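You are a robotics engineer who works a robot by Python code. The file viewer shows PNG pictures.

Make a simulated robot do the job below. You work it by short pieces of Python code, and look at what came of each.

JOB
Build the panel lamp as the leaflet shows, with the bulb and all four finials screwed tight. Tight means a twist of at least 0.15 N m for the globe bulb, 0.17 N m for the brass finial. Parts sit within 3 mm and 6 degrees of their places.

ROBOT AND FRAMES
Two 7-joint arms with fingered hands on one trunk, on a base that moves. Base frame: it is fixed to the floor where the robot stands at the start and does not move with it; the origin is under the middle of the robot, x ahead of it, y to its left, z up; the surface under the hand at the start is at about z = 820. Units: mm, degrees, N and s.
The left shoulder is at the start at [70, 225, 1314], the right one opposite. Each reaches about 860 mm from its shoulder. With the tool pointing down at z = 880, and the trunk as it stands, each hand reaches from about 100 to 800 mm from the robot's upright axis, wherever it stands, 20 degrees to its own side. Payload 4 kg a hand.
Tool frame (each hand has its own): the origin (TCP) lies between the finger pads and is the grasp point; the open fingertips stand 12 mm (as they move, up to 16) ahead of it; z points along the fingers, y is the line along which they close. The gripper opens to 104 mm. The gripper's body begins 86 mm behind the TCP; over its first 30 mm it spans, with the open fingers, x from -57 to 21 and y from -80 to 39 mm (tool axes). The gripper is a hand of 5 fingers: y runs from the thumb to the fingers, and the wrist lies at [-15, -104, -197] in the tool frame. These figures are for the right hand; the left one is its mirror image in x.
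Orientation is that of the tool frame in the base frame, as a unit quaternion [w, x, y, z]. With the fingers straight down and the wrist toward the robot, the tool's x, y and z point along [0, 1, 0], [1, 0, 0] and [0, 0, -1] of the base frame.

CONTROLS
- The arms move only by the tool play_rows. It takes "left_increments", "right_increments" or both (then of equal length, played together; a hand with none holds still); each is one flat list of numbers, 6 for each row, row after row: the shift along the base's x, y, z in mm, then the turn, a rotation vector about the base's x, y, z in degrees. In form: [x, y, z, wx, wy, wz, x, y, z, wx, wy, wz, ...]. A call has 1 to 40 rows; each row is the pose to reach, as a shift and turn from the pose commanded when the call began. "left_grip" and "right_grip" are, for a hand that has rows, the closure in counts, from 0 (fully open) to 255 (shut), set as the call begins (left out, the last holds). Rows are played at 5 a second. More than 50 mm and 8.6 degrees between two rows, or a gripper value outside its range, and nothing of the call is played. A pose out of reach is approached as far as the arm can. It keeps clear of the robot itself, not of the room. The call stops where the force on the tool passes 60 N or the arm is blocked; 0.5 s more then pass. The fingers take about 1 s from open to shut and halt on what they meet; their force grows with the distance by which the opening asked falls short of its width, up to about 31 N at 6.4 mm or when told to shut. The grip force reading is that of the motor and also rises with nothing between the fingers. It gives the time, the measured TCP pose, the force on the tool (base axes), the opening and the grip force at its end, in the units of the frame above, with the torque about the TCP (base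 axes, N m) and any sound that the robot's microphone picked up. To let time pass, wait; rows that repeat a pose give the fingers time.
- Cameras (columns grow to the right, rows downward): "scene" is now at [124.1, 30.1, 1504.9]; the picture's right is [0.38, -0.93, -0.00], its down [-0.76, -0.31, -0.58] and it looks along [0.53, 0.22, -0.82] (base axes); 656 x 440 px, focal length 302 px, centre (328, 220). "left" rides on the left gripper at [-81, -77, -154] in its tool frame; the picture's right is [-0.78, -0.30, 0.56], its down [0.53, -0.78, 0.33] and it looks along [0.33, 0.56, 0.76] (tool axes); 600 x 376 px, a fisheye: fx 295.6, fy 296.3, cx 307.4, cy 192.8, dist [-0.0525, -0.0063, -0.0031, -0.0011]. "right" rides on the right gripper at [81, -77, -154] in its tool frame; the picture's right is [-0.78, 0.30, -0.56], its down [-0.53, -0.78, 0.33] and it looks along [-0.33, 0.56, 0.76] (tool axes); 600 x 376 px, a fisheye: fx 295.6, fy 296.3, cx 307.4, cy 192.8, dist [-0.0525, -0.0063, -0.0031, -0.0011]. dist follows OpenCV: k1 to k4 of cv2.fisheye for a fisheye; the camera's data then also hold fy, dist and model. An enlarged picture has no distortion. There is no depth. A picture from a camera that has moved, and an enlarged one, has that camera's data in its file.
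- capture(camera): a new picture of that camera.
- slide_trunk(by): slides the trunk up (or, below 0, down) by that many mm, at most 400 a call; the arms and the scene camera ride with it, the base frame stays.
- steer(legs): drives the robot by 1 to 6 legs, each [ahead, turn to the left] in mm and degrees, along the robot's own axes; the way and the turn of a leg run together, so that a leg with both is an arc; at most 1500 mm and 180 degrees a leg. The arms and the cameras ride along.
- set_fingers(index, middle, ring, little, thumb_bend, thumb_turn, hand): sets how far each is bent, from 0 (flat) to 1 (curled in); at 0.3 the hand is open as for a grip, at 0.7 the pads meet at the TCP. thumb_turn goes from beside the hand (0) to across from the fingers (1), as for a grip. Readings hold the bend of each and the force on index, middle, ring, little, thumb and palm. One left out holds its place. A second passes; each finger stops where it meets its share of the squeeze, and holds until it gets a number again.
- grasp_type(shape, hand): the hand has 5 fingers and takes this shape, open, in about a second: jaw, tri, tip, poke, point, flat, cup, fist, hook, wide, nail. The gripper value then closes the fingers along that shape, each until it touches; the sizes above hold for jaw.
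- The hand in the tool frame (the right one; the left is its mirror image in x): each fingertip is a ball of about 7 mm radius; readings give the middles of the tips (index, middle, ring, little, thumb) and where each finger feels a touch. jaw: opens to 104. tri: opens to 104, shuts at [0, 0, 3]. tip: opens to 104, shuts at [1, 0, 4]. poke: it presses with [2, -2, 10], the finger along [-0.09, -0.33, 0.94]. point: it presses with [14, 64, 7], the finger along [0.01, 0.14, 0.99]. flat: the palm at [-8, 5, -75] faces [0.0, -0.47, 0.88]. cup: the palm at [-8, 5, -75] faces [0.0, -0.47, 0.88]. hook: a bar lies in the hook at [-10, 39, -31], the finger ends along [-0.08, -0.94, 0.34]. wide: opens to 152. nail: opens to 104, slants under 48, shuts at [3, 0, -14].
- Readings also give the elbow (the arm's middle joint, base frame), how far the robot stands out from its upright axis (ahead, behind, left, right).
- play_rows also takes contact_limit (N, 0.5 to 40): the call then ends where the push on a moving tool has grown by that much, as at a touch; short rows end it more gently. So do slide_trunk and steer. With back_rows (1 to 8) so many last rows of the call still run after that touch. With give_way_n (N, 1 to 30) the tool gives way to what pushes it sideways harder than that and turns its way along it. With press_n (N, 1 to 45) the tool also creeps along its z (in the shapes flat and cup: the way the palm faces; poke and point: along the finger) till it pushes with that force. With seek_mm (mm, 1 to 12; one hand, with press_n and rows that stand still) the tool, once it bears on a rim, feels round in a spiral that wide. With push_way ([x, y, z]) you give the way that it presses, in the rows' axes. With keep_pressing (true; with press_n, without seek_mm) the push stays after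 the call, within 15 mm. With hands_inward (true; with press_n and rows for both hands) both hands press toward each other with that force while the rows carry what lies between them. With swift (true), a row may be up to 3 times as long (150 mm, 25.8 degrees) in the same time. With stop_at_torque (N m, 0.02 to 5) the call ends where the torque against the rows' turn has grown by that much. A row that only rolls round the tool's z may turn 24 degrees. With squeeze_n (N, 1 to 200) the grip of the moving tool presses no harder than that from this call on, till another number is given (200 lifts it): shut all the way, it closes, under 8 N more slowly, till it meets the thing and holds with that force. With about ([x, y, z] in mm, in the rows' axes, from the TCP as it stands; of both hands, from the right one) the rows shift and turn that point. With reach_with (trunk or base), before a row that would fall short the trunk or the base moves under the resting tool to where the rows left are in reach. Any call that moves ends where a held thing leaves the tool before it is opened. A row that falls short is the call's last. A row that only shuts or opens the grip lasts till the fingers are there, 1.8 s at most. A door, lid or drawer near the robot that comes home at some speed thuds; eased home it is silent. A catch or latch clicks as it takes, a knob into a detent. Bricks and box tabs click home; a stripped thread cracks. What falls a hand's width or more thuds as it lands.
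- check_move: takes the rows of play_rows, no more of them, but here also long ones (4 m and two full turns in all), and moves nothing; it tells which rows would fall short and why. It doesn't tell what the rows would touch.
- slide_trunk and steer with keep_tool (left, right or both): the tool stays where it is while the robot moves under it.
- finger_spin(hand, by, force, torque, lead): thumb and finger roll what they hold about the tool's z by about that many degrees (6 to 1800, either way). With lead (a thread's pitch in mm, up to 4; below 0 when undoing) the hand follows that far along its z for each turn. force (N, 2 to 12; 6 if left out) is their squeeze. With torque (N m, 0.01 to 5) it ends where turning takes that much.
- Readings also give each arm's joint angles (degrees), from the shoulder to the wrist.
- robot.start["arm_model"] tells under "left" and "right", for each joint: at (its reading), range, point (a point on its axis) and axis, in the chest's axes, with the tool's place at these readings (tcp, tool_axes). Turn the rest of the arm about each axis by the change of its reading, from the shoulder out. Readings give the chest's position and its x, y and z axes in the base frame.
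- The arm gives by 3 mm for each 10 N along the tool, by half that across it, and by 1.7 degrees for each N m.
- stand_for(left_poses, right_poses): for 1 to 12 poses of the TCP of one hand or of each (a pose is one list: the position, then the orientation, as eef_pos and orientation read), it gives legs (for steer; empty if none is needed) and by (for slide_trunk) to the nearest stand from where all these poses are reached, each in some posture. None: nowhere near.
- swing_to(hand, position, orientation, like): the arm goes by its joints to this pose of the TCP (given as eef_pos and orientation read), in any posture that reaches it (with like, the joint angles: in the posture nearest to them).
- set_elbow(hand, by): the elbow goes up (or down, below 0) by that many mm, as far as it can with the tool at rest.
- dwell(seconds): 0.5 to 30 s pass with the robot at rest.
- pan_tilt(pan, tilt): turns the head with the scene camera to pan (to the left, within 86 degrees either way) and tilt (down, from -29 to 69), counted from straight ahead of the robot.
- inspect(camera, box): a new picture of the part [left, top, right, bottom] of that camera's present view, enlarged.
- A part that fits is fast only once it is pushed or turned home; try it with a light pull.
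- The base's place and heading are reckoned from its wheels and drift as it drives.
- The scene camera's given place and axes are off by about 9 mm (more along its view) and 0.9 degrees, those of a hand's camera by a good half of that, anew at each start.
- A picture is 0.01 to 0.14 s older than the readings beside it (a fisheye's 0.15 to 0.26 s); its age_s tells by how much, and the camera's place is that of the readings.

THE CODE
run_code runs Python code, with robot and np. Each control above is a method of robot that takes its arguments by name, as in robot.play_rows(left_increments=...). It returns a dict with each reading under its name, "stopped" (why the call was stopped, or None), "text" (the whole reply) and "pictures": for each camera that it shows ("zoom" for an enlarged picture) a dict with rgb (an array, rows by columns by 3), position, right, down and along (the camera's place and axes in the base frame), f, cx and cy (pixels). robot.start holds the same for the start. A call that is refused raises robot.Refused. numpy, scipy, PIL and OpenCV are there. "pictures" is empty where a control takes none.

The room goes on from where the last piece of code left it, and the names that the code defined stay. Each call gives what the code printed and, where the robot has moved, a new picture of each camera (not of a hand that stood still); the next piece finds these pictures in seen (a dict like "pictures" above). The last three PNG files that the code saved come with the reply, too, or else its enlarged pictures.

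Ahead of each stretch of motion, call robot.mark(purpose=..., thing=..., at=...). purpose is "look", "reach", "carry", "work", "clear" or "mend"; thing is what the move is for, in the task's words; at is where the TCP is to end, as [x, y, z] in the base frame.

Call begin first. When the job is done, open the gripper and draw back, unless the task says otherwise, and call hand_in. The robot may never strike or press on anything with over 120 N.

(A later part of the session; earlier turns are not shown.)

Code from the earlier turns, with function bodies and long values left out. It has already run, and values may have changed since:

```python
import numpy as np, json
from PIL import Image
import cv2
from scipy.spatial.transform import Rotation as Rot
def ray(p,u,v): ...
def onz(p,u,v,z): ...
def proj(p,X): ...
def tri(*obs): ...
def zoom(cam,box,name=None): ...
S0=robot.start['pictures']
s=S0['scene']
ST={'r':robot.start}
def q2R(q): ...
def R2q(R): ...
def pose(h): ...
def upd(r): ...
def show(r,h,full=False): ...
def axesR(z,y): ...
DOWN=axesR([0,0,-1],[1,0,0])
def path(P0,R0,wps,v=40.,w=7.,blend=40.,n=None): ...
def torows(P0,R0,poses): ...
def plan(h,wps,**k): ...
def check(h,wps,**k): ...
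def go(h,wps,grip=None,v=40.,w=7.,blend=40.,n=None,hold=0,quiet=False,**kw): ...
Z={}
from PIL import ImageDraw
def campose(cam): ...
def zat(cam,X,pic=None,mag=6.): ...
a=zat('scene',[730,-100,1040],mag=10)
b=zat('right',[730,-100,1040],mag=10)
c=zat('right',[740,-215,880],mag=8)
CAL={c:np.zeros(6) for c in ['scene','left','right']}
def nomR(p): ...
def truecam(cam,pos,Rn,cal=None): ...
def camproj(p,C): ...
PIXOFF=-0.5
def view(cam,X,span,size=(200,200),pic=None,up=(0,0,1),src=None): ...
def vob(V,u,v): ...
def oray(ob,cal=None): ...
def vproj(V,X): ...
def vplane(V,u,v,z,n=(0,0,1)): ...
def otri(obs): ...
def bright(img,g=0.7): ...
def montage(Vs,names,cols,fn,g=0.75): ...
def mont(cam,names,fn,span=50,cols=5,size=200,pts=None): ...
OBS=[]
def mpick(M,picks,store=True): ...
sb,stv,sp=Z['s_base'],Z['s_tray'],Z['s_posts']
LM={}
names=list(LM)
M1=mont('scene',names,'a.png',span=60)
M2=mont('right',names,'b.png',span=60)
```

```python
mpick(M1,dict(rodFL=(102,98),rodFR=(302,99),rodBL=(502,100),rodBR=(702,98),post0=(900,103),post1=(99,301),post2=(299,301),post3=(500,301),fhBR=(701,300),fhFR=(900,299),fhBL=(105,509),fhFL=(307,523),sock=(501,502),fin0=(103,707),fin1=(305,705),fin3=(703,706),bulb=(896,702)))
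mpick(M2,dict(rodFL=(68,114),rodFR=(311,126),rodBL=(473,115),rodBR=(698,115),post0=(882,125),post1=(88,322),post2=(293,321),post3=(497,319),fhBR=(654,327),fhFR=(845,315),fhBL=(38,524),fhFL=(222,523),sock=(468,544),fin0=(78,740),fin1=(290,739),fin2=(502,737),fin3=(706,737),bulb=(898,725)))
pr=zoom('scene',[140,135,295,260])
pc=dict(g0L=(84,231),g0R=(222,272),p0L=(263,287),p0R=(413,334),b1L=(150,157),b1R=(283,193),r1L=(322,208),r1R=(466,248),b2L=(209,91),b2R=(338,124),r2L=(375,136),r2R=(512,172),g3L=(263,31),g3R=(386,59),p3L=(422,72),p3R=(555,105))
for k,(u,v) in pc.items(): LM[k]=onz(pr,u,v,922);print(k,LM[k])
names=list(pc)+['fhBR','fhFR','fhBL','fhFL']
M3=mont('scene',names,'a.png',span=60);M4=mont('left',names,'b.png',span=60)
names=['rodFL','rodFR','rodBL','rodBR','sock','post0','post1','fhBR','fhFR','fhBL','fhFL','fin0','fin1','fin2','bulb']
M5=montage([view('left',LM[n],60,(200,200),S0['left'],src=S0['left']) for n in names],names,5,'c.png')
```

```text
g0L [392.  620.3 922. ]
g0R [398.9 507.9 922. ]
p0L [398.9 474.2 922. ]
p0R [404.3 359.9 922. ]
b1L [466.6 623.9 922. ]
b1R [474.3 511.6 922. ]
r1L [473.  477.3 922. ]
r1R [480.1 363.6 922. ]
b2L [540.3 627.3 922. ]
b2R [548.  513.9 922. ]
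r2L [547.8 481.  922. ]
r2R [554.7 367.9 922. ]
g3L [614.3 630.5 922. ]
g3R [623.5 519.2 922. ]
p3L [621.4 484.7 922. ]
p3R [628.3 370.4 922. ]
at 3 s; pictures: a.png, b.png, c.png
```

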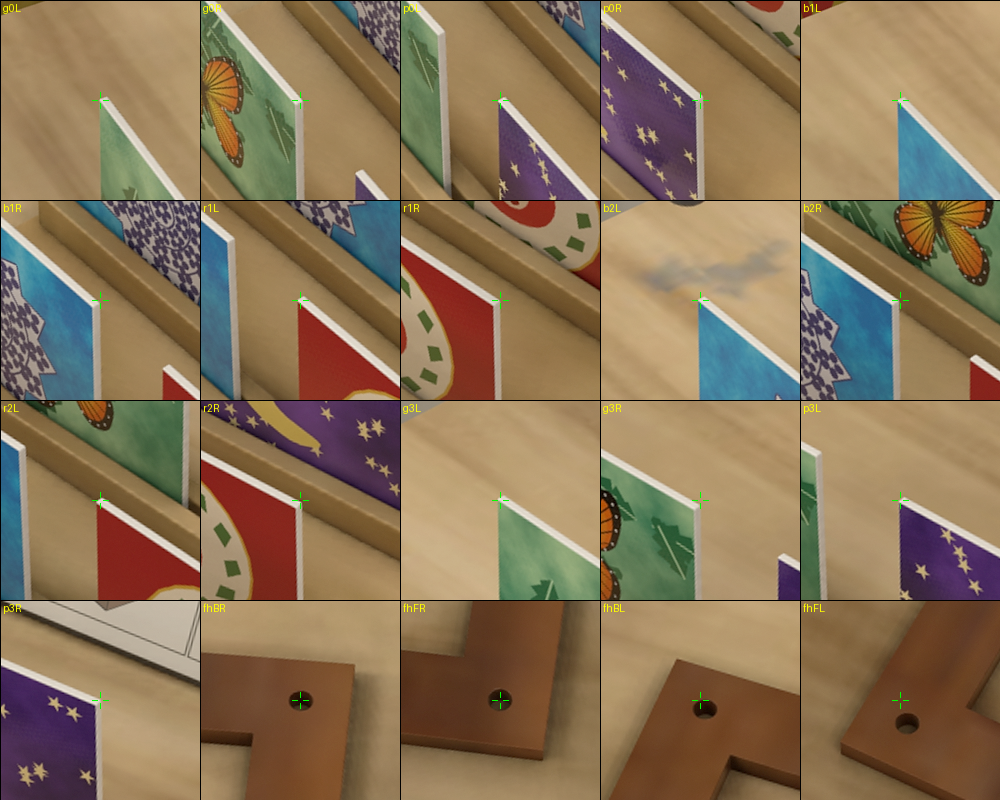

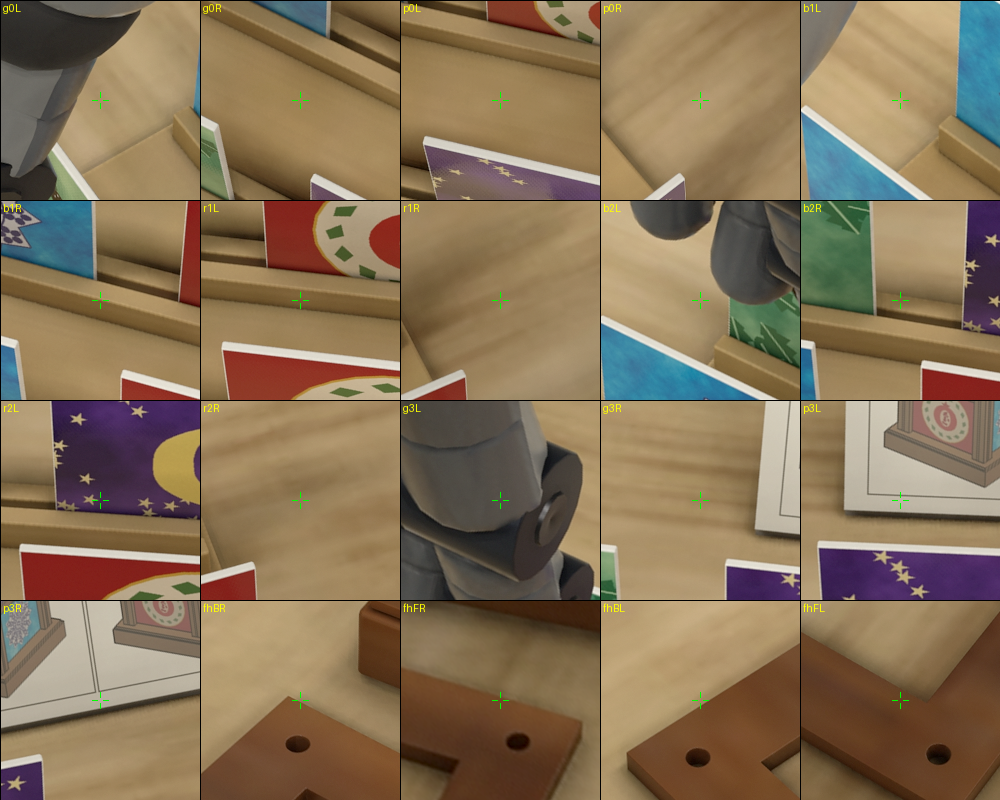

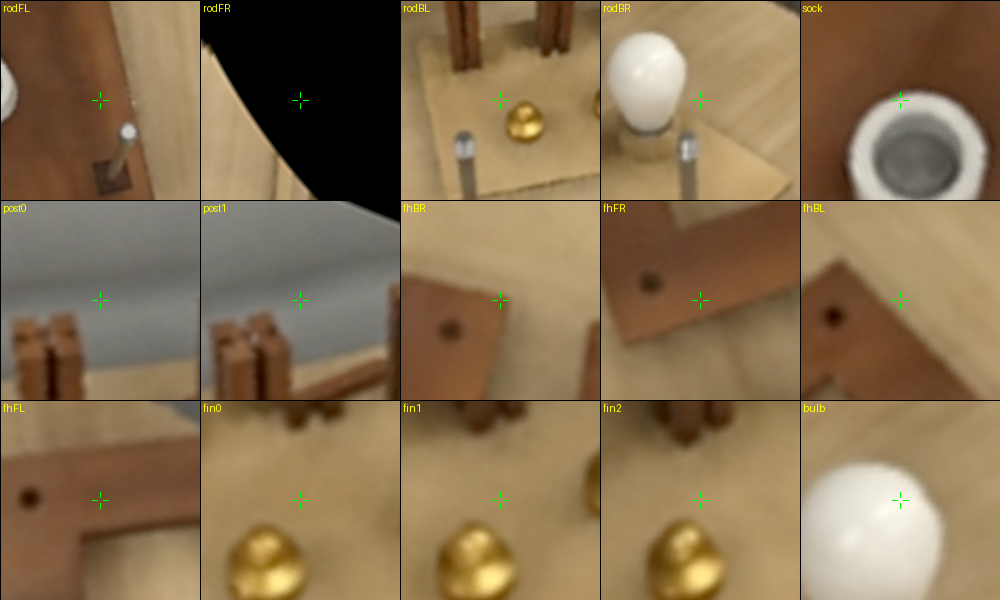

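```python
mpick(M3,dict(g0L=(103,99),g0R=(299,103),p0L=(502,100),p0R=(700,97),b1L=(902,101),b1R=(96,304),r1L=(301,299),r1R=(497,305),b2L=(702,300),b2R=(895,305),r2L=(100,501),r2R=(299,505),g3L=(502,499),g3R=(697,508),p3L=(902,500),p3R=(98,703)))
mpick(M4,dict(g0R=(216,126),p0L=(425,141),p0R=(683,177),b1L=(804,109),b1R=(17,344),r1L=(223,347),r1R=(464,374),b2R=(814,346),r2L=(21,548),r2R=(253,565),g3R=(616,550),p3L=(819,545),p3R=(41,758),fhBR=(298,744),fhFR=(518,741),fhBL=(698,757),fhFL=(939,754)))
o=mpick(M5,dict(rodFL=(128,131),rodBL=(464,137),rodBR=(688,137),sock=(918,156),post0=(45,331),post1=(250,335),fhBR=(451,330),fhFR=(651,284),fhBL=(834,316),fhFL=(30,498),bulb=(865,540)))
for ob in o.values(): ob['sig']=1.0
from scipy.optimize import least_squares
GROUPS=[['rodFL','rodFR','rodBL','rodBR'],['post0','post1','post2','post3'],['fhBR','fhFR','fhBL','fhFL'],['fin0','fin1','fin2','fin3'],
 [k for k in pc if k[0] in 'gp'],[k for k in pc if k[0] in 'br']]
KNOWN=[]  # (name, axis, value, sigma)
def bundle(verbose=True):
    names=sorted({o['name'] for o in OBS});ix={n:i for i,n in enumerate(names)};cams=['scene','left','right']
    keys=sorted({(o['cam'],)+tuple(np.round(o['pos'],0)) for o in OBS});kx={k:i for i,k in enumerate(keys)}
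    oi=np.array([ix[o['name']] for o in OBS]);ci=np.array([cams.index(o['cam']) for o in OBS]);ki=np.array([kx[(o['cam'],)+tuple(np.round(o['pos'],0))] for o in OBS])
    P=np.array([o['pos'] for o in OBS]);RN=np.array([o['Rn'] for o in OBS]);C=np.array([o['c'] for o in OBS]);sg=np.array([o.get('sig',0.45) for o in OBS])
    nk=len(keys)
    def errs(x):
        cal=x[:18].reshape(3,6);X=x[18:18+3*len(names)].reshape(-1,3);J=x[18+3*len(names):].reshape(-1,3)
        Rc=Rot.from_rotvec(cal[:,:3]/1000).as_matrix()
        o=P+np.einsum('nij,nj->ni',RN,cal[ci,3:])+J[ki];d=np.einsum('nij,njk,nk->ni',RN,Rc[ci],C)
        e=X[oi]-o;e=e-d*np.sum(e*d,1)[:,None];return cal,X,J,e
    def f(x):
        cal,X,J,e=errs(x)
        r=[(e/sg[:,None]).ravel(),(cal/np.array([[9,9,9,4,4,7],[5.5,5.5,5.5,2.5,2.5,4],[5.5,5.5,5.5,2.5,2.5,4]])).ravel(),J.ravel()/0.3]
        for g in GROUPS:
            z=X[[ix[n] for n in g if n in ix],2]
            if len(z)>1:r.append((z-z.mean())/0.2)
        r.append([(X[ix[n],a]-v)/s_ for n,a,v,s_ in KNOWN if n in ix])
        r.append((X-np.array([LM[n] for n in names])).ravel()/200)
        return np.concatenate(r)
    x0=np.concatenate([np.concatenate([np.r_[CAL[c][:3]*1000,CAL[c][3:]] for c in cams]),np.array([LM[n] for n in names]).ravel(),np.zeros(3*nk)])
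    sol=least_squares(f,x0,loss='soft_l1',f_scale=2.);cal,X,J,e=errs(sol.x)
    cov=np.linalg.inv(sol.jac.T@sol.jac);sd=np.sqrt(np.diag(cov))
    for i,c in enumerate(cams):
        CAL[c]=np.r_[cal[i,:3]/1000,cal[i,3:]];print(c,'mrad/mm',cal[i],'sd',sd[6*i:6*i+6])
    for n in names: LM[n]=X[ix[n]].copy()
    en=np.linalg.norm(e,axis=1);print('rms',np.sqrt((en**2).mean()).round(2),[(OBS[i]['name'],OBS[i]['cam'],en[i].round(1)) for i in np.argsort(-en)[:6]])
    if verbose:
        for n in names:
            if verbose is True or n.startswith(verbose): print(n,LM[n],sd[18+3*ix[n]:21+3*ix[n]])
bundle()
```

```text
scene mrad/mm [ -5.4 -14.3 -10.2  -3.    4.6 -14. ] sd [2.5 2.1 1.3 2.4 2.3 3.1]
left mrad/mm [-1.7 -1.3  8.6  1.7 -4.4 -5.2] sd [2.2 2.9 1.5 2.  2.4 3. ]
right mrad/mm [ 5.4 -2.3  2.5 -3.9 -2.3  2.2] sd [2.5 2.2 2.1 2.5 2.1 2.9]
rms 0.25 [('post0', 'left', np.float64(1.0)), ('rodBR', 'left', np.float64(0.6)), ('fhBR', 'left', np.float64(0.6)), ('rodFL', 'left', np.float64(0.6)), ('p0R', 'scene', np.float64(0.5)), ('post1', 'left', np.float64(0.5))]
b1L [448.6 643.7 916.4] [2.8 2.5 3. ]
b1R [455.7 527.7 916.4] [2.7 2.3 3. ]
b2L [523.8 648.1 916.4] [2.9 2.6 3. ]
b2R [530.4 531.5 916.4] [2.8 2.4 3. ]
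bulb [ 758.2 -222.6  887.2] [4.3 2.9 4.2]
fhBL [567.7 234.6 826.9] [2.8 2.3 2.9]
fhBR [575.3 104.1 827. ] [2.8 2.3 2.9]
fhFL [437.2 227.2 826.9] [2.7 2.3 2.9]
fhFR [444.6  96.7 827. ] [2.7 2.3 2.9]
fin0 [699.9  -6.7 847. ] [3.2 2.3 3.5]
fin1 [705.6 -64.3 847. ] [3.3 2.4 3.5]
fin2 [ 715.7 -119.2  847. ] [3.3 2.4 3.5]
fin3 [ 688.4 -176.7  847. ] [3.2 2.5 3.5]
g0L [373.1 639.6 916.7] [2.8 2.5 3. ]
g0R [380.4 523.4 916.6] [2.7 2.3 3. ]
g3L [599.  652.1 916.7] [3.  2.7 3. ]
g3R [605.8 536.  916.7] [2.9 2.4 3. ]
p0L [381.9 489.3 916.7] [2.7 2.3 3. ]
p0R [388.9 372.8 916.7] [2.6 2.2 3. ]
p3L [607.8 502.4 916.6] [2.9 2.4 3. ]
p3R [614.7 385.7 916.7] [2.8 2.3 3. ]
post0 [ 759.4   25.  1025.7] [3.1 2.3 3.1]
post1 [ 763.   -35.4 1025.7] [3.1 2.3 3.1]
post2 [ 766.3  -95.7 1025.7] [3.1 2.3 3.1]
post3 [ 770.1 -155.9 1025.7] [3.1 2.4 3.1]
r1L [457.2 493.9 916.4] [2.7 2.3 3. ]
r1R [463.9 376.9 916.4] [2.7 2.3 3. ]
r2L [532.8 498.1 916.4] [2.8 2.3 3. ]
r2R [539.8 381.5 916.4] [2.7 2.3 3. ]
rodBL [ 566.4   38.5 1060.5] [2.7 2.2 2.9]
rodBR [ 588.   -90.5 1060.5] [2.7 2.2 2.9]
rodFL [ 437.1   17.1 1060.5] [2.5 2.2 2.9]
rodFR [ 458.7 -112.  1060.5] [2.5 2.2 2.9]
sock [512.8 -37.1 883.3] [2.8 2.2 3.3]
at 3 s; pictures: none, as the robot has not moved
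```

```python
def save(V,fn,lines=None,g=0.75,grid=50,pts=None):
    im=Image.fromarray(bright(V['rgb'],g));dr=ImageDraw.Draw(im)
    if grid:
        for x in range(0,V['W'],grid): dr.line([x,0,x,5],fill=(255,255,0));dr.text((x+2,5),str(x),fill=(255,255,0)) if x%100==0 else None
        for y in range(0,V['H'],grid): dr.line([0,y,5,y],fill=(255,255,0));dr.text((7,y-5),str(y),fill=(255,255,0)) if y%100==0 and y else None
    for L in (lines or []):
        col=(0,255,0)
        if isinstance(L,tuple): L,col=L
        dr.line([tuple(x) for x in vproj(V,np.array(L))],fill=col)
    for X in (pts or []):
        u,v=vproj(V,X)[0];dr.line([u-4,v,u+4,v],fill=(255,0,255));dr.line([u,v-4,u,v+4],fill=(255,0,255))
    im.save(fn)
Va=view('right',[480,-30,850],170,(800,700));save(Va,'a.png')
Vb=view('scene',[500,-40,850],230,(800,700));save(Vb,'b.png')
Vc=[view('scene',[755,-220,865],110,(500,600)),view('right',[755,-220,865],110,(500,600))];montage(Vc,['s','r'],2,'c.png');
```

```text
at 3 s; pictures: a.png, b.png, c.png
```

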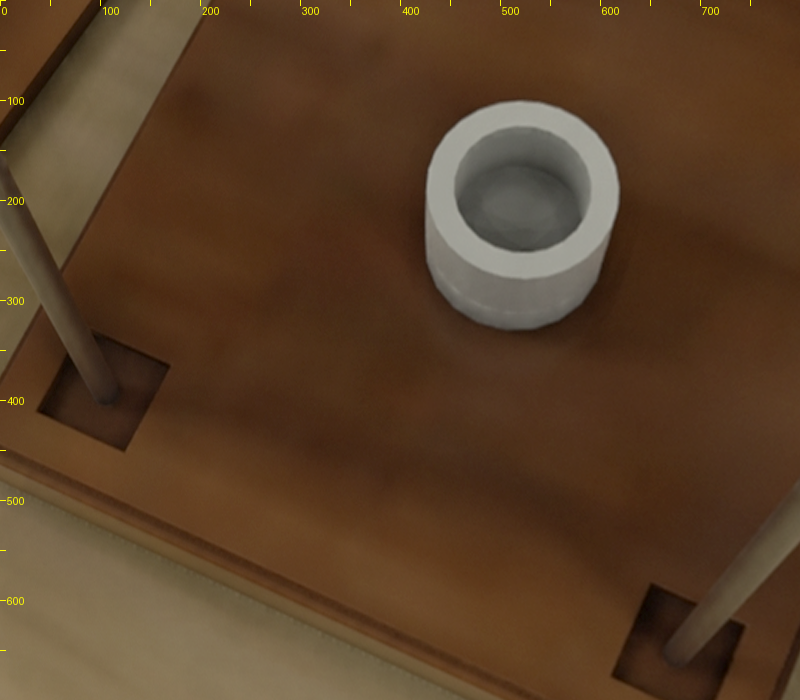

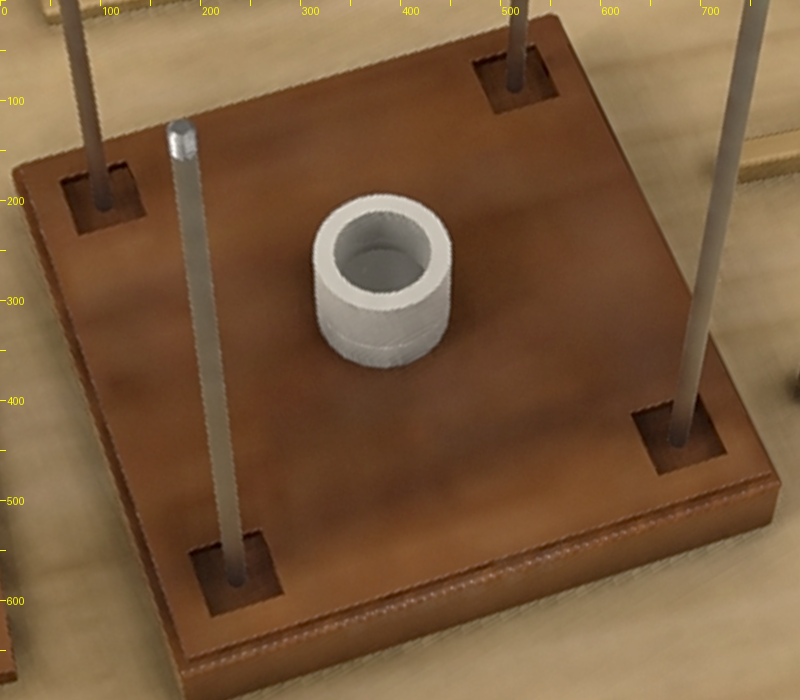

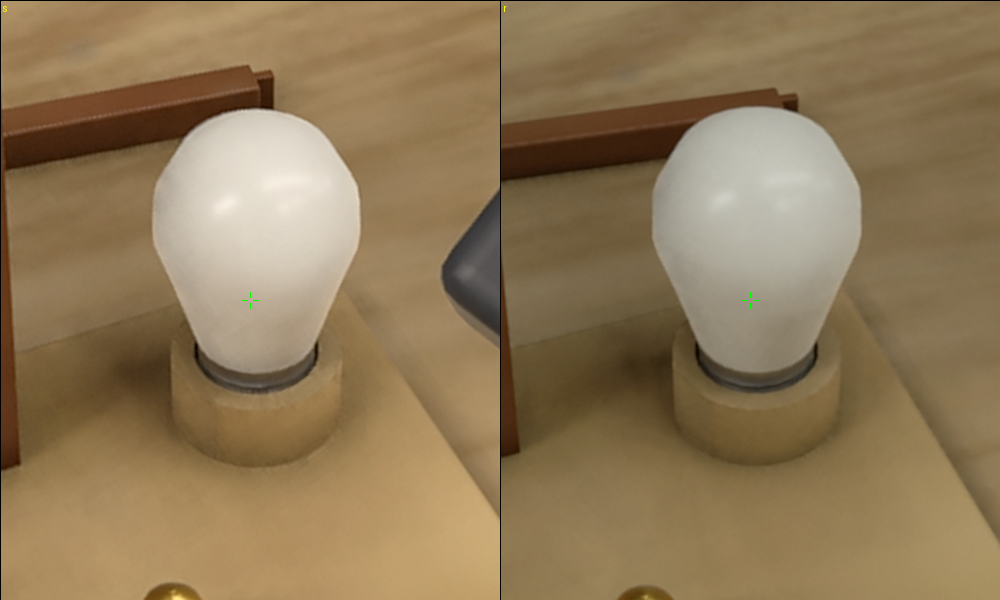

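```python
def axis_z(V,u,v,xy):
    o,d=oray(vob(V,u,v));t=((np.array(xy[:2])-o[:2])@d[:2])/(d[:2]@d[:2]);return o+t*d
rods=['rodFL','rodFR','rodBL','rodBR']
BC=np.mean([LM[k] for k in rods],0);print('centre',BC)
ex=(LM['rodBL']-LM['rodFL']+LM['rodBR']-LM['rodFR'])/2;ey=(LM['rodFL']-LM['rodFR']+LM['rodBL']-LM['rodBR'])/2
print(np.linalg.norm(ex),np.linalg.norm(ey),np.degrees(np.arctan2(ex[1],ex[0])),np.degrees(np.arctan2(-ey[0],ey[1])))
for k,cs in dict(rodFL=[(188,549),(263,530),(285,596),(211,617)],rodFR=[(631,412),(702,395),(727,454),(659,475)],rodBL=[(60,181),(127,162),(146,216),(79,235)],rodBR=[(472,63),(535,45),(558,97),(496,114)]).items():
    c=np.mean(cs,0);X=axis_z(Vb,*c,LM[k]);P=[vplane(Vb,*q,X[2]) for q in cs];print(k,X,X[:2]-LM[k][:2],[np.linalg.norm(P[i]-P[i-1]).round(1) for i in range(4)])
print('FL pocket r',axis_z(Va,103,391,LM['rodFL']),'rod foot',axis_z(Vb,236,579,LM['rodFL']),axis_z(Va,104,393,LM['rodFL']))
print('socket top',otri([vob(Va,523,188),vob(Vb,383,251)]),'outer',np.linalg.norm(vplane(Va,427,188,883)-vplane(Va,620,188,883)),'inner',np.linalg.norm(vplane(Va,455,188,883)-vplane(Va,591,188,883)))
print('socket floor',axis_z(Vb,383,247,LM['sock'][:2]+np.array([13.5*.985,-13.5*.17])))
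for q in [(12,168),(555,15),(781,482),(182,672)]: print(vplane(Vb,*q,846))
print('table',axis_z(Vb,772,524,vplane(Vb,781,482,846)))
# tray height from the posts
Vp=view('scene',[763,-35,930],260,(700,800));save(Vp,'a.png')
for V,(u,v) in zip(Vc,[(256,464),(256,464)]): print(vplane(V,u,v,826))
Vd=view('right',LM['post2'],40,(500,500));Ve=view('right',LM['fin3']-[0,0,8],45,(500,500));montage([Vd,Ve],['post','fin'],2,'b.png');
```

```text
centre [ 512.5  -36.7 1060.5]
131.05266521635158 130.8413917035108 9.419746047774119 9.49282384169736
rodFL [437.1  16.4 851.5] [-0.  -0.7] [np.float64(21.7), np.float64(21.3), np.float64(21.1), np.float64(20.9)]
rodFR [ 458.4 -112.7  851.4] [-0.3 -0.7] [np.float64(21.3), np.float64(21.2), np.float64(19.9), np.float64(20.5)]
rodBL [566.4  37.9 850.8] [ 0.  -0.6] [np.float64(20.4), np.float64(20.8), np.float64(20.5), np.float64(20.5)]
rodBR [587.8 -91.2 850.9] [-0.2 -0.7] [np.float64(20.4), np.float64(20.7), np.float64(20.8), np.float64(20.0)]
FL pocket r [437.3  17.  848.4] rod foot [437.1  16.8 847.8] [437.3  17.  846.9]
socket top (array([512.5, -37.4, 884.2]), [0.0, 0.0]) outer 38.523313942641174 inner 27.145962156472503
socket floor [526.1 -39.6 864.9]
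[585.5  63.6 846. ]
[ 613.7 -109.2  846. ]
[ 441.2 -138.4  846. ]
[413.   35.1 846. ]
table [ 441.  -138.8  820.3]
[ 743.1 -216.9  826. ]
[ 742.7 -217.5  826. ]
at 3 s; pictures: a.png, b.png
```

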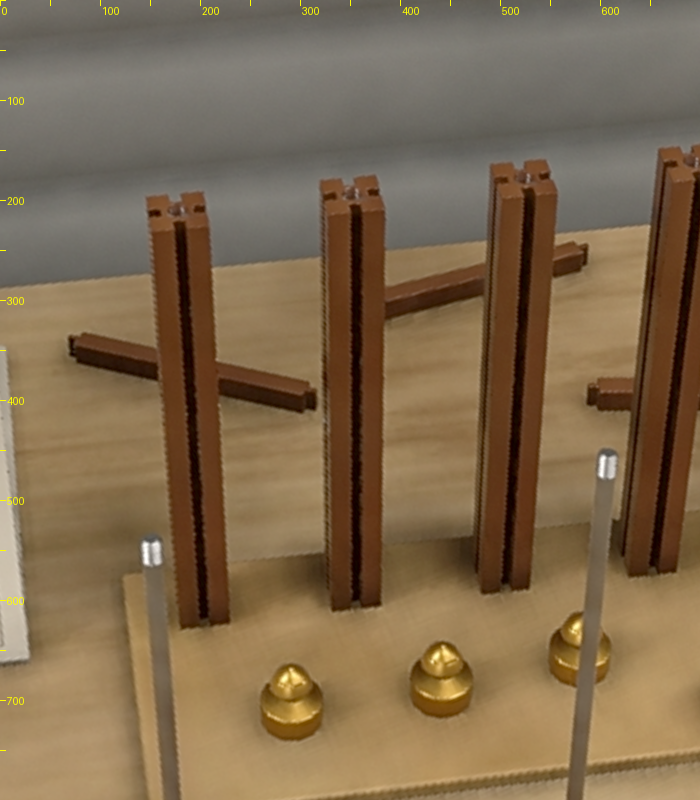

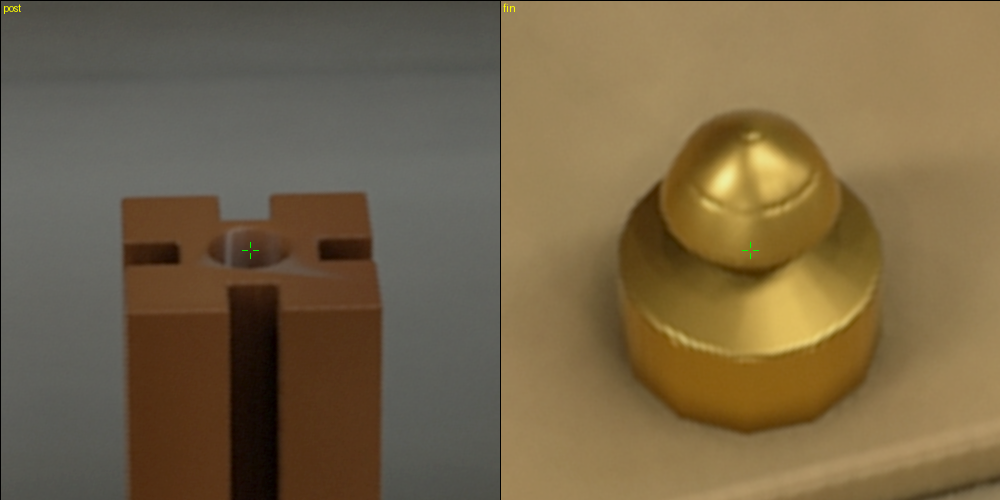

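```python
def T2B(h,p,P=None,R=None):
    if P is None:P,R=pose(h)
    return P+R.apply(np.array(p,float))
V=view('scene',T2B('right',[0,-40,-100]),330,(800,800));
tips=[T2B('right',t) for t in ST['r']['right_fingertips']]
save(V,'a.png',pts=tips+[T2B('right',[81,-77,-154]),T2B('right',[-15,-104,-197]),T2B('right',[0,0,0])])
V2=view('scene',T2B('left',[0,-40,-100]),330,(800,800));
tips=[T2B('left',t) for t in ST['r']['left_fingertips']]
save(V2,'b.png',pts=tips+[T2B('left',[-81,-77,-154]),T2B('left',[15,-104,-197]),T2B('left',[0,0,0])])
V3=view('right',T2B('right',[0,0,-10]),200,(800,800),up=(1,0,0));
tips=[T2B('right',t) for t in ST['r']['right_fingertips']]
save(V3,'c.png',pts=tips+[T2B('right',[0,0,0])])
```

```text
at 3 s; pictures: a.png, b.png, c.png
```

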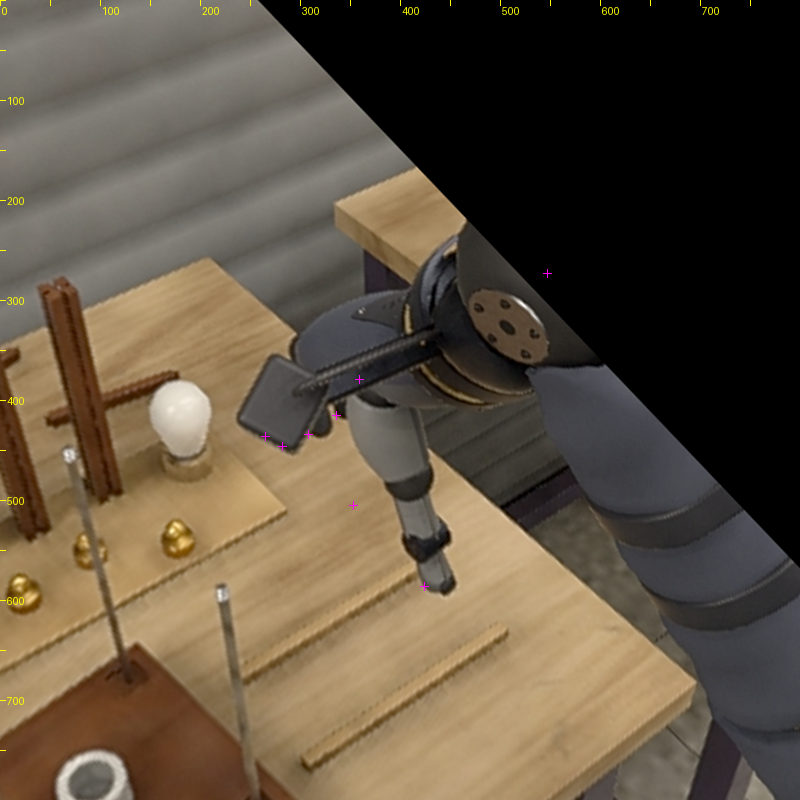

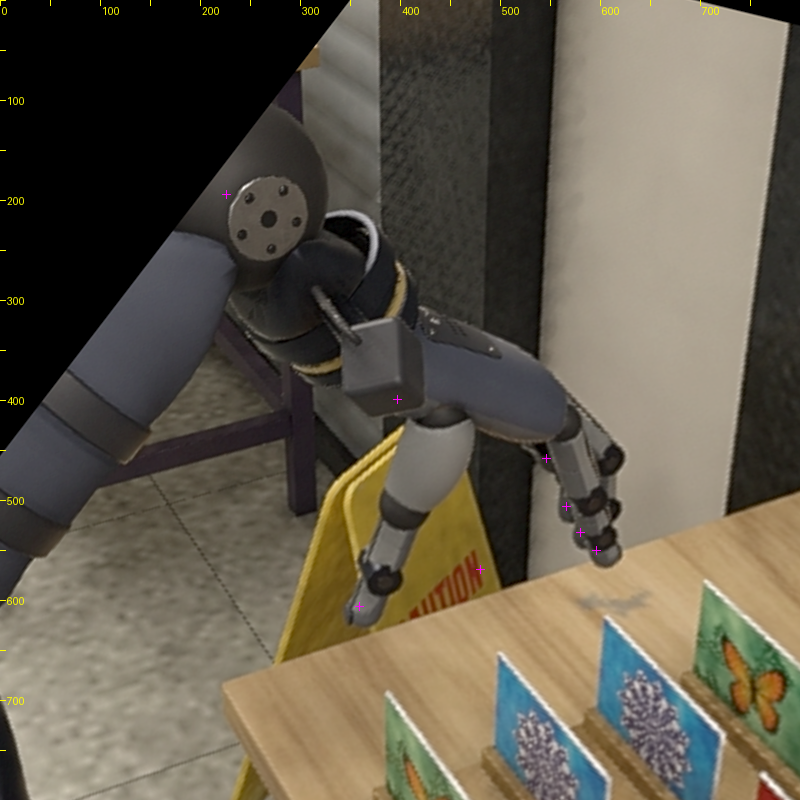

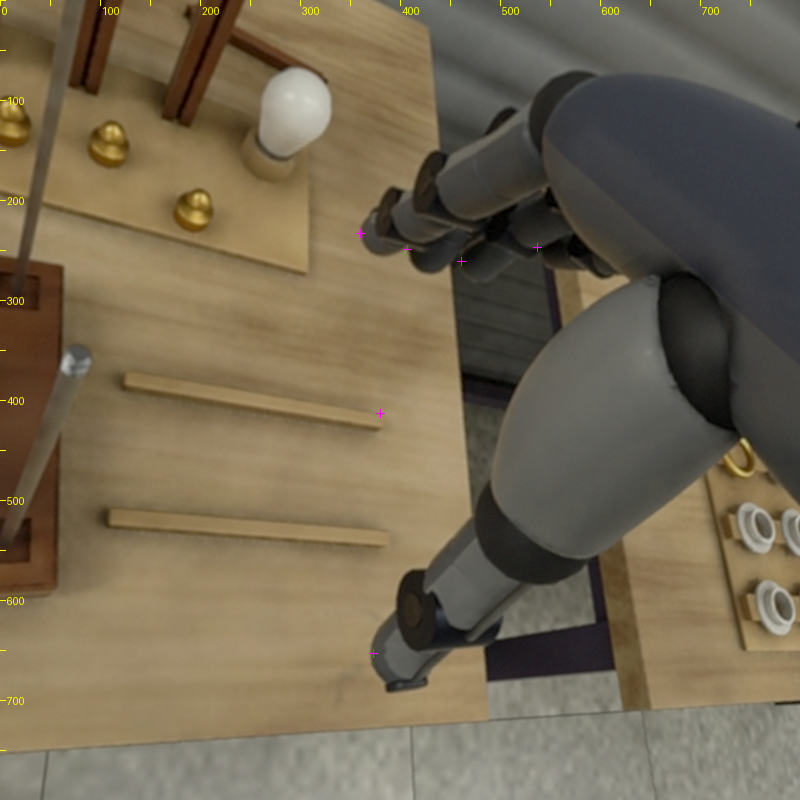

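```python
FN=['ix','mi','ri','li','th']
def tipLM(h,tag):
    out=[]
    for n,t in zip(FN,ST['r'][h+'_fingertips']):
        k=f'T{tag}{h[0]}{n}';LM[k]=T2B(h,t);out.append(k)
    return out
tl=tipLM('left','0');tr=tipLM('right','0');TIP={k:LM[k].copy() for k in tl+tr}
items=[('right',tr[0]),('right',tr[1]),('right',tr[4]),('scene',tr[4]),('left',tl[0]),('left',tl[1]),('left',tl[4]),('scene',tl[4]),('scene',tl[0]),('scene',tl[1])]
Vs=[view(c,LM[k],40,(250,250)) for c,k in items]
M6=montage(Vs,[c+k for c,k in items],4,'a.png',g=0.55)
```

```text
at 3 s; pictures: a.png
```

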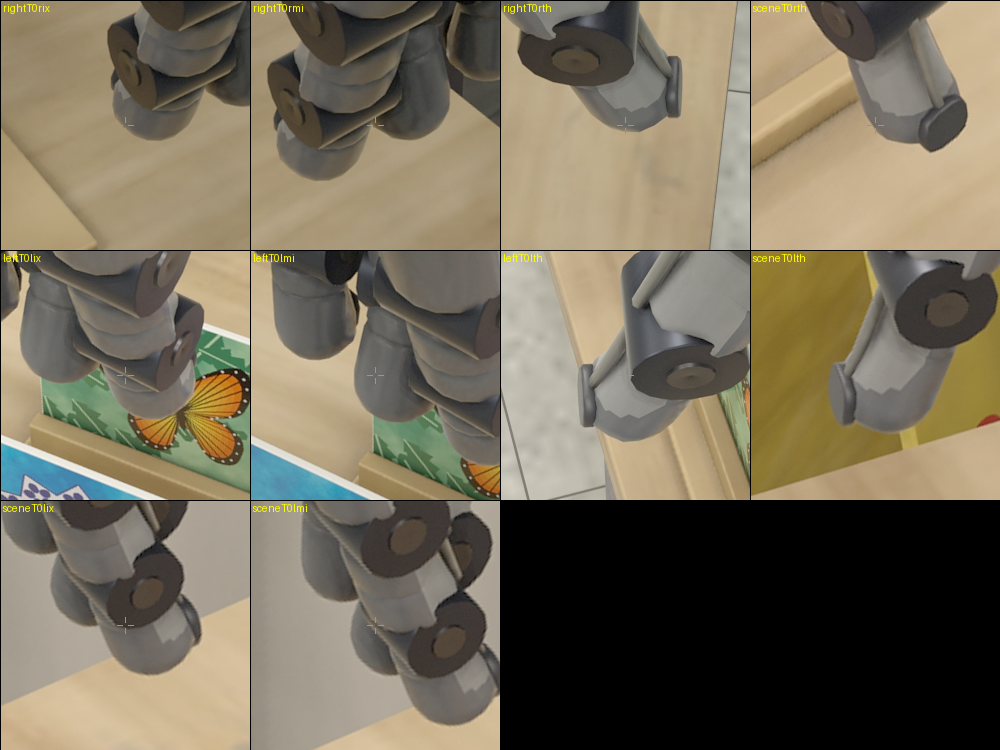

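```python
o=mpick(M6,dict(rightT0rix=(155,97),rightT0rmi=(409,99),rightT0rth=(630,83),sceneT0rth=(908,95),leftT0lix=(152,374),leftT0lmi=(396,379),leftT0lth=(634,392),sceneT0lth=(892,385),sceneT0lix=(151,632)))
for n,ob in o.items(): ob['name']=n[n.index('T'):];ob['sig']=0.7
for k in {ob['name'] for ob in o.values()}:
    for a in range(3): KNOWN.append((k,a,TIP[k][a],0.7))
bundle(('rod','sock','post','fin','bulb','fh','T'))
print({k:(LM[k]-TIP[k]).round(1) for k in TIP})
AM=robot.start['arm_model']
def fk(h,q,chest=None):
    m=AM[h];R=np.eye(3);t=np.zeros(3);pts=[]
    for i in range(7):
        p=np.array(m['point'][i]);a=np.array(m['axis'][i]);a=a/np.linalg.norm(a)
        pts.append(R@p+t)
        Ri=Rot.from_rotvec(a*np.radians(q[i]-m['at'][i])).as_matrix()
        t=R@(p-Ri@p)+t;R=R@Ri
    P=R@np.array(m['tcp'])+t;A=R@np.array(m['tool_axes']).T
    if chest is None: chest=(np.array(ST['r']['chest position']),np.array(ST['r']['chest axes']).T)
    c,Rc=chest
    return c+Rc@P,Rot.from_matrix(Rc@A),[c+Rc@p for p in pts]
P,R,pts=fk('left',ST['r']['left_joint angles']);print(P,R2q(R),pts[3],pts[5])
def ik(h,P,R,q0=None,chest=None,wq=0.02):
    rg=np.array(AM[h]['range']);q0=np.array(ST['r'][h+'_joint angles'] if q0 is None else q0,float);q0=np.clip(q0,rg[:,0]+1.1,rg[:,1]-1.1)
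    def f(q):
        p,r,_=fk(h,q,chest);return np.r_[p-P,np.degrees((r*R.inv()).as_rotvec())*3,(q-q0)*wq]
    s=least_squares(f,q0,bounds=(rg[:,0]+1,rg[:,1]-1));e=f(s.x)
    return s.x,round(float(np.linalg.norm(e[:3])),1),round(float(np.linalg.norm(e[3:6])/3),1)
```

```text
scene mrad/mm [ -4.7 -15.2 -10.1  -7.7   4.8 -10.8] sd [2.3 1.9 1.  1.6 1.4 0.8]
left mrad/mm [-2.6 -3.8  9.1 -0.4 -1.  -2.3] sd [2.  2.4 1.3 0.8 0.7 1. ]
right mrad/mm [ 6.2 -2.5  2.8 -9.8 -4.2  2. ] sd [2.4 2.  1.6 0.8 0.8 1.1]
rms 0.25 [('post0', 'left', np.float64(0.9)), ('fhBR', 'left', np.float64(0.7)), ('rodBR', 'left', np.float64(0.6)), ('T0lix', 'scene', np.float64(0.5)), ('fhFR', 'left', np.float64(0.5)), ('T0rth', 'scene', np.float64(0.5))]
T0lix [ 427.2  515.  1086.6] [0.6 0.6 0.6]
T0lmi [ 427.7  532.3 1085.3] [0.6 0.6 0.6]
T0lth [ 309.7  520.4 1087.6] [0.6 0.6 0.6]
T0rix [ 511.  -178.2 1074.1] [0.6 0.6 0.6]
T0rmi [ 511.6 -195.1 1072.8] [0.6 0.6 0.6]
T0rth [ 394.4 -184.6 1074.5] [0.6 0.6 0.6]
bulb [ 757.9 -216.6  884.8] [3.4 1.6 3.2]
fhBL [567.5 240.4 824.7] [1.1 0.7 1.2]
fhBR [575.1 110.  824.7] [1.1 0.6 1.2]
fhFL [437.  232.9 824.7] [0.9 0.7 1.2]
fhFR [444.5 102.5 824.7] [0.9 0.6 1.2]
fin0 [699.7  -0.7 844.7] [2.1 0.7 2.3]
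fin1 [705.3 -58.3 844.7] [2.1 0.7 2.3]
fin2 [ 715.5 -113.2  844.7] [2.2 0.9 2.3]
fin3 [ 688.1 -170.7  844.7] [2.  1.  2.3]
post0 [ 758.8   30.8 1023.6] [1.9 0.6 1.5]
post1 [ 762.4  -29.6 1023.6] [1.9 0.6 1.5]
post2 [ 765.6  -89.8 1023.6] [2.  0.7 1.5]
post3 [ 769.3 -149.9 1023.7] [2.  0.9 1.5]
rodBL [ 565.9   44.1 1058.4] [1.1 0.6 1.1]
rodBR [ 587.4  -84.7 1058.4] [1.2 0.6 1.2]
rodFL [ 436.7   22.6 1058.4] [0.8 0.7 1.1]
rodFR [ 458.2 -106.2 1058.4] [0.9 0.7 1.2]
sock [512.5 -31.3 881.2] [1.2 0.6 1.9]
{'T0lix': array([ 0.3, -0.1, -0. ]), 'T0lmi': array([-0.3,  0.3, -0.1]), 'T0lri': array([0., 0., 0.]), 'T0lli': array([0., 0., 0.]), 'T0lth': array([ 0.1,  0.1, -0. ]), 'T0rix': array([ 0.2, -0. ,  0.2]), 'T0rmi': array([-0.3, -0.3, -0. ]), 'T0rri': array([0., 0., 0.]), 'T0rli': array([0., 0., 0.]), 'T0rth': array([ 0. , -0.4,  0.1])}
[ 368.7  520.  1089.5] [-5.749624019147219e-05, 0.7068083597389958, 0.7074047995119106, -0.0006236383297069934] [  21.3  474.3 1103.1] [ 264.4  535.  1286.8]
at 3 s; pictures: none, as the robot has not moved
```

```python
Vr=view('scene',[870,-70,825],420,(1000,500));save(Vr,'a.png')
Vr0=view('scene',[672,160,825],150,(800,600));save(Vr0,'b.png')
Vr1=view('left',[672,160,825],150,(800,600));save(Vr1,'c.png')
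for V,(u,v) in zip(Vc,[(256,464),(256,464)]):
    X=vplane(V,u,v,824);o,d=oray(vob(V,u,v));e=d[:2]/np.linalg.norm(d[:2]);print(X[:2]+18.7*e)
print(axis_z(Vp,203,626,LM['post0'][:2]-[10,0]),axis_z(Vp,356,609,LM['post1'][:2]-[10,0]))
```

```text
[ 760.  -217.4]
[ 760.  -217.1]
[748.8  30.5 826. ] [752.3 -30.4 825.8]
at 3 s; pictures: a.png, b.png, c.png
```

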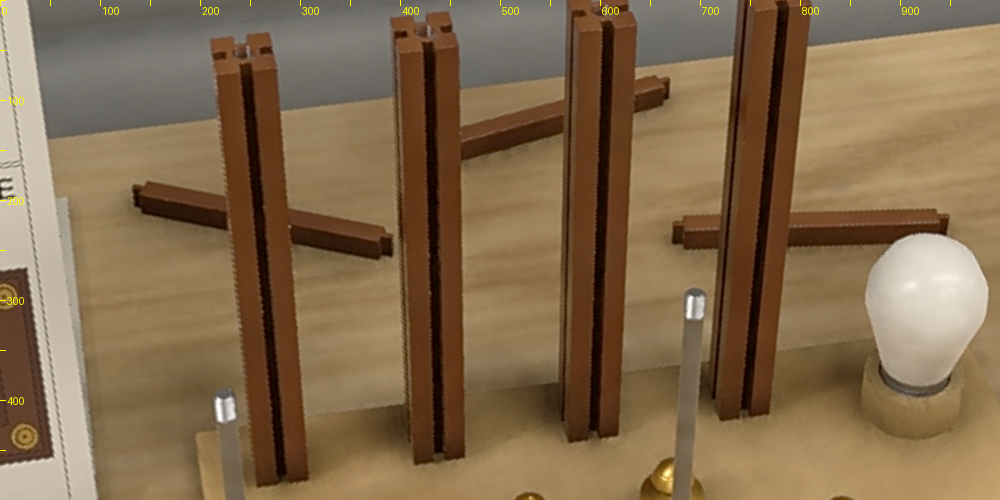

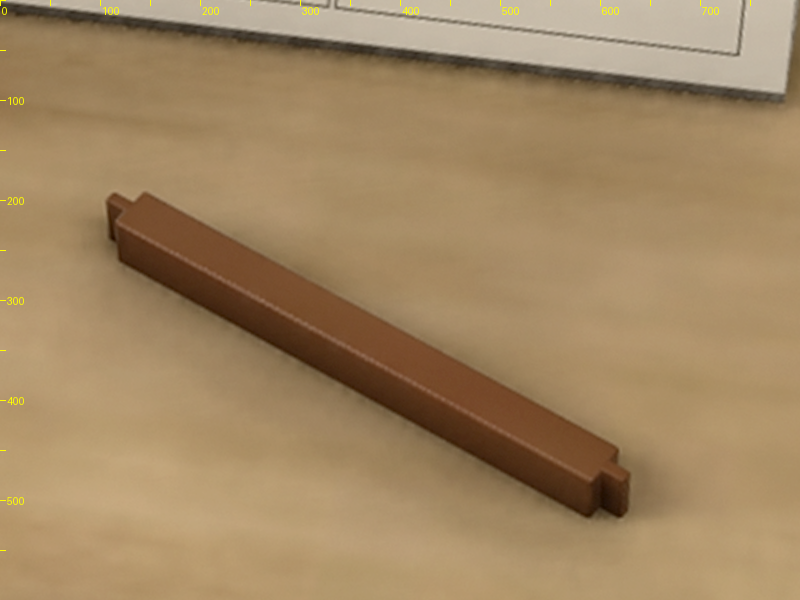

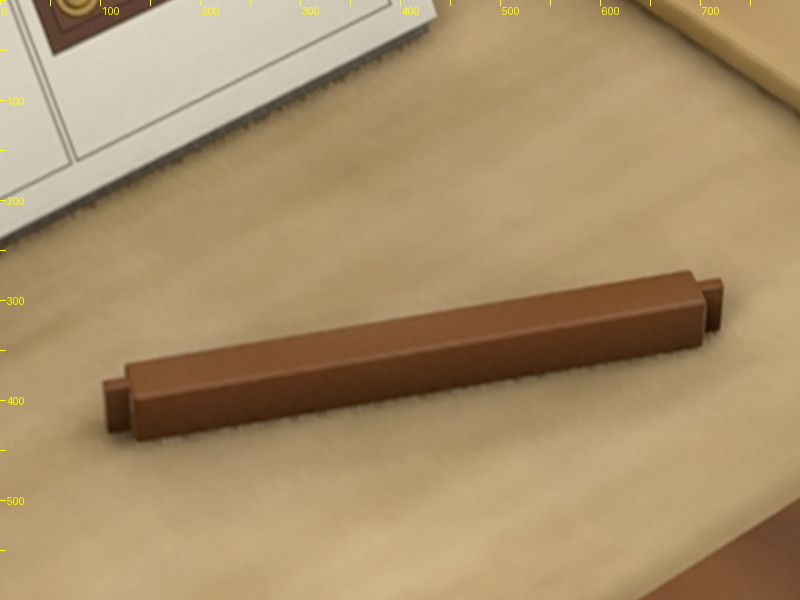

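```python
A=otri([vob(Vr0,111,196),vob(Vr1,104,381)]);B=otri([vob(Vr0,626,473),vob(Vr1,722,281)]);print(A,B,np.linalg.norm(A[0]-B[0]))
zt=(A[0][2]+B[0][2])/2
print('h',axis_z(Vr1,136,441,vplane(Vr1,133,398,zt)),'w',np.linalg.norm(vplane(Vr1,133,398,zt)-vplane(Vr1,126,364,zt)),np.linalg.norm(vplane(Vr0,592,481,zt)-vplane(Vr0,618,449,zt)),'body',np.linalg.norm(vplane(Vr1,133,398,zt)-vplane(Vr1,704,300,zt)))
RAIL={0:(A[0],B[0])}
RAIL[1]=(vplane(Vr,134,186,zt),vplane(Vr,392,235,zt));RAIL[3]=(vplane(Vr,673,223,zt),vplane(Vr,949,215,zt))
b=vplane(Vr,669,78,zt);a=vplane(Vr,461,131,zt);RAIL[2]=(b+(a-b)/np.linalg.norm(a-b)*117,b)
for k,(a,b) in RAIL.items(): d=a-b;print(k,(a+b)/2,np.linalg.norm(d).round(1),'normal yaw',np.degrees(np.arctan2(-d[0],d[1])).round(1))
def down(yaw,tilt=0,roll=0): return Rot.from_euler('z',yaw,degrees=True)*Rot.from_euler('y',-tilt,degrees=True)*Rot.from_euler('x',roll,degrees=True)*DOWN
def reach(h,P,R,bx=0,dz=0,q0=None):
    ch=(np.array([bx,0,1314+dz]),np.eye(3));q,e1,e2=ik(h,np.array(P,float),R,q0,ch);return q,e1,e2,fk(h,q,ch)[2][3]
for bx,dz in [(0,0),(100,0),(100,100),(150,100),(150,-100)]:
    print('base',bx,'trunk',dz)
    for n,h,P,R in [('bulb','right',[760,-217,885],down(0)),('sock','right',[512,-31,925],down(0)),('over','right',[512,-31,1110],down(0)),('rail2','right',[950,-110,825],down(15)),('posttop','right',[437,22,1250],down(9.4)),('panF','left',[448,-42,1140],down(9.4)),('panR','left',[523,-96,1140],down(-80.6)),('panL','left',[502,33,1140],down(-80.6)),('p0','left',[385,435,905],down(3))]:
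        print('  ',n,*reach(h,P,R,bx,dz))
```

```text
(array([682.4, 218.6, 828.5]), [0.2, 0.2]) (array([637.9, 110.4, 828.5]), [0.3, 0.3]) 117.02204185217543
h [675.9 216.8 817.7] w 9.190229947084385 8.844333516244461 body 107.9198398564205
0 [660.2 164.5 828.5] 117.0 normal yaw -22.4
1 [905.   27.6 828.5] 116.5 normal yaw -23.6
3 [ 867.8 -202.8  828.5] 117.6 normal yaw -5.3
2 [ 957.  -104.5  828.5] 117.0 normal yaw 14.3
base 0 trunk 0
   bulb [ 54.8   4.1 -13.9  28.8  11.2 -45.9   4.3] 0.1 0.0 [ 350.5 -243.7 1140.3]
   sock [ 16.4   0.8 -34.2 103.6 -10.7 -85.9  33.4] 0.0 0.0 [ 178.9 -218.6 1002. ]
   over [  48.8   10.4  -45.7  114.    17.2 -114.    51.7] 0.0 0.0 [ 325.1 -270.6 1109. ]
   rail2 [ 61.3  -5.3 -10.    7.2   8.9 -11.6  -7.3] 156.8 20.7 [ 367.3 -191.2 1173.8]
   posttop [  87.8   13.1  -61.9  117.3   60.6 -114.    79.1] 0.0 0.0 [ 395.4 -282.7 1310.8]
   panF [  81.8    8.5  -78.5  113.7   49.3 -114.   101.2] 0.0 0.0 [ 396.3  254.5 1270.9]
   panR [  51.8  -12.6  -24.6   84.7   42.3 -105.1  -30. ] 0.0 0.0 [ 332.6  144.8 1130.2]
   panL [  46.7    3.3  -18.4  100.8   55.6 -113.2  -29.8] 0.0 0.0 [ 322.9  237.7 1101.8]
   p0 [-20.   25.2  28.1 116.7  37.8 -69.7  -8.6] 0.0 0.0 [ -14.3  374.2 1031.3]
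base 100 trunk 0
   bulb [ 30.4  10.6 -14.   73.1   9.6 -64.3  11.1] 0.0 0.0 [ 351.2 -281.1 1043.4]
   sock [  4.3   5.5 -41.7 120.2 -17.4 -91.6  38.4] 0.0 0.0 [ 209.7 -243.3  986.4]
   over [  69.    22.8  -72.7  131.9   41.4 -114.    89.6] 0.0 0.0 [ 463.  -335.2 1208.2]
   rail2 [ 59.9  -6.1  -3.    7.2   6.5 -17.5 -12.1] 77.4 13.4 [ 463.7 -189.1 1167. ]
   posttop [  99.8   11.   -67.4  130.9   77.  -114.   103.2] 0.0 0.0 [ 491.2 -270.1 1377.5]
   panF [  94.     3.2  -87.8  127.2   66.1 -114.   127.3] 0.0 0.0 [ 499.5  223.8 1338.3]
   panR [  42.8  -10.6  -32.   107.2   43.7 -111.6  -16. ] 0.0 0.0 [ 401.4  153.6 1089.2]
   panL [  40.4    9.7  -23.9  122.8   63.5 -114.   -12.8] 0.0 0.0 [ 395.4  272.5 1077.1]
   p0 [-35.8  15.3  40.7 126.5  45.5 -67.6 -18.9] 0.0 0.0 [  -2.   324.8 1049.8]
base 100 trunk 100
   bulb [ 30.5   8.3 -15.7  54.1   8.6 -45.9  10.6] 0.0 0.0 [ 352.7 -267.4 1141.9]
   sock [ -1.7   6.4 -40.4 106.1 -20.8 -72.8  42.8] 0.0 0.0 [ 175.3 -248.8 1084.3]
   over [  13.8    2.   -41.9  128.2  -14.7 -108.7   35.2] 0.0 0.0 [ 262.9 -223.  1096.8]
   rail2 [ 53.   -5.4 -11.6   7.2  10.4  -9.4  -8.5] 125.8 14.6 [ 443.7 -190.1 1232.1]
   posttop [  84.8   11.2  -78.8  136.7   57.7 -114.   104.7] 0.0 0.0 [ 496.4 -269.6 1388.5]
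   panF [  77.5    4.   -97.6  125.5   45.5 -114.   125.2] 0.0 0.0 [ 492.   228.1 1339.9]
   panR [  29.7   -7.1  -34.6  105.7   36.6 -101.1  -26.1] 0.0 0.0 [ 345.8  172.8 1139.1]
   panL [  23.9    9.6  -23.8  121.2   51.1 -106.1  -28.3] 0.0 0.0 [ 318.9  272.2 1122.8]
   p0 [-34.1  12.4  32.9 110.8  43.5 -52.6 -28. ] 0.0 0.0 [   4.1  306.4 1139.8]
base 150 trunk 100
   bulb [ 20.3  11.  -15.5  69.9   7.3 -51.   13.4] 0.0 0.0 [ 350.9 -282.6 1116. ]
   sock [ -7.7   9.4 -44.3 112.2 -25.1 -74.   46.7] 0.0 0.0 [ 190.2 -265.1 1087.2]
   over [   9.     3.6  -48.   135.4  -19.7 -112.2   37.6] 0.0 0.0 [ 284.7 -230.9 1089.9]
   rail2 [ 51.8  -5.2 -16.8   7.2  16.1 -11.1  -9. ] 88.2 11.5 [ 489.5 -189.1 1226.2]
   posttop [  92.3    5.1  -82.8  142.    65.9 -114.   120.2] 0.0 0.0 [ 549.9 -234.9 1429.7]
   panF [  83.5   -3.  -103.4  130.3   53.9 -114.   140.4] 0.0 0.0 [ 545.7  188.2 1372.4]
   panR [  24.8   -5.9  -38.9  115.    34.6 -103.3  -21. ] 0.0 0.0 [ 371.1  178.6 1123.8]
   panL [  18.7   11.4  -25.9  130.9   50.3 -107.2  -23.4] 0.0 0.0 [ 341.1  281.8 1111.8]
   p0 [-40.7   8.   37.3 113.2  49.5 -51.1 -35.5] 0.0 0.0 [  20.1  283.1 1157.1]
base 150 trunk -100
   bulb [ 27.9  13.3 -11.7  96.7  11.  -85.   12.9] 0.0 0.0 [ 387.9 -297.1  938.6]
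   sock [   8.1   -0.5  -45.8  136.4  -22.7 -114.    32.2] 0.0 0.0 [ 280.2 -207.6  889.5]
   over [  95.6   20.8  -72.6  136.4   72.2 -114.   107.2] 0.0 0.0 [ 533.  -324.6 1250.8]
   rail2 [ 68.7  -5.8 -11.1   7.3  15.2 -35.6 -11.2] 13.7 3.9 [ 532.5 -187.7 1113.3]
   posttop [ 118.4    9.5  -58.9  123.6   97.7 -114.   105.8] 0.0 0.0 [ 503.6 -262.8 1379.5]
   panF [ 112.4    0.5  -76.1  127.3   90.1 -114.   133.3] 0.0 0.0 [ 523.1  208.4 1344.6]
   panR [  61.    -7.8  -36.3  112.3   62.2 -114.     7.1] 0.0 0.0 [ 512.3  168.8 1070.6]
   panL [  60.    13.5  -27.1  127.8   83.4 -114.    10.8] 0.0 0.0 [ 508.4  293.3 1068. ]
   p0 [-37.8  13.9  60.  140.7  58.7 -85.2 -17.8] 0.0 0.0 [ 34.  321.  958.1]
at 3 s; pictures: none, as the robot has not moved
```

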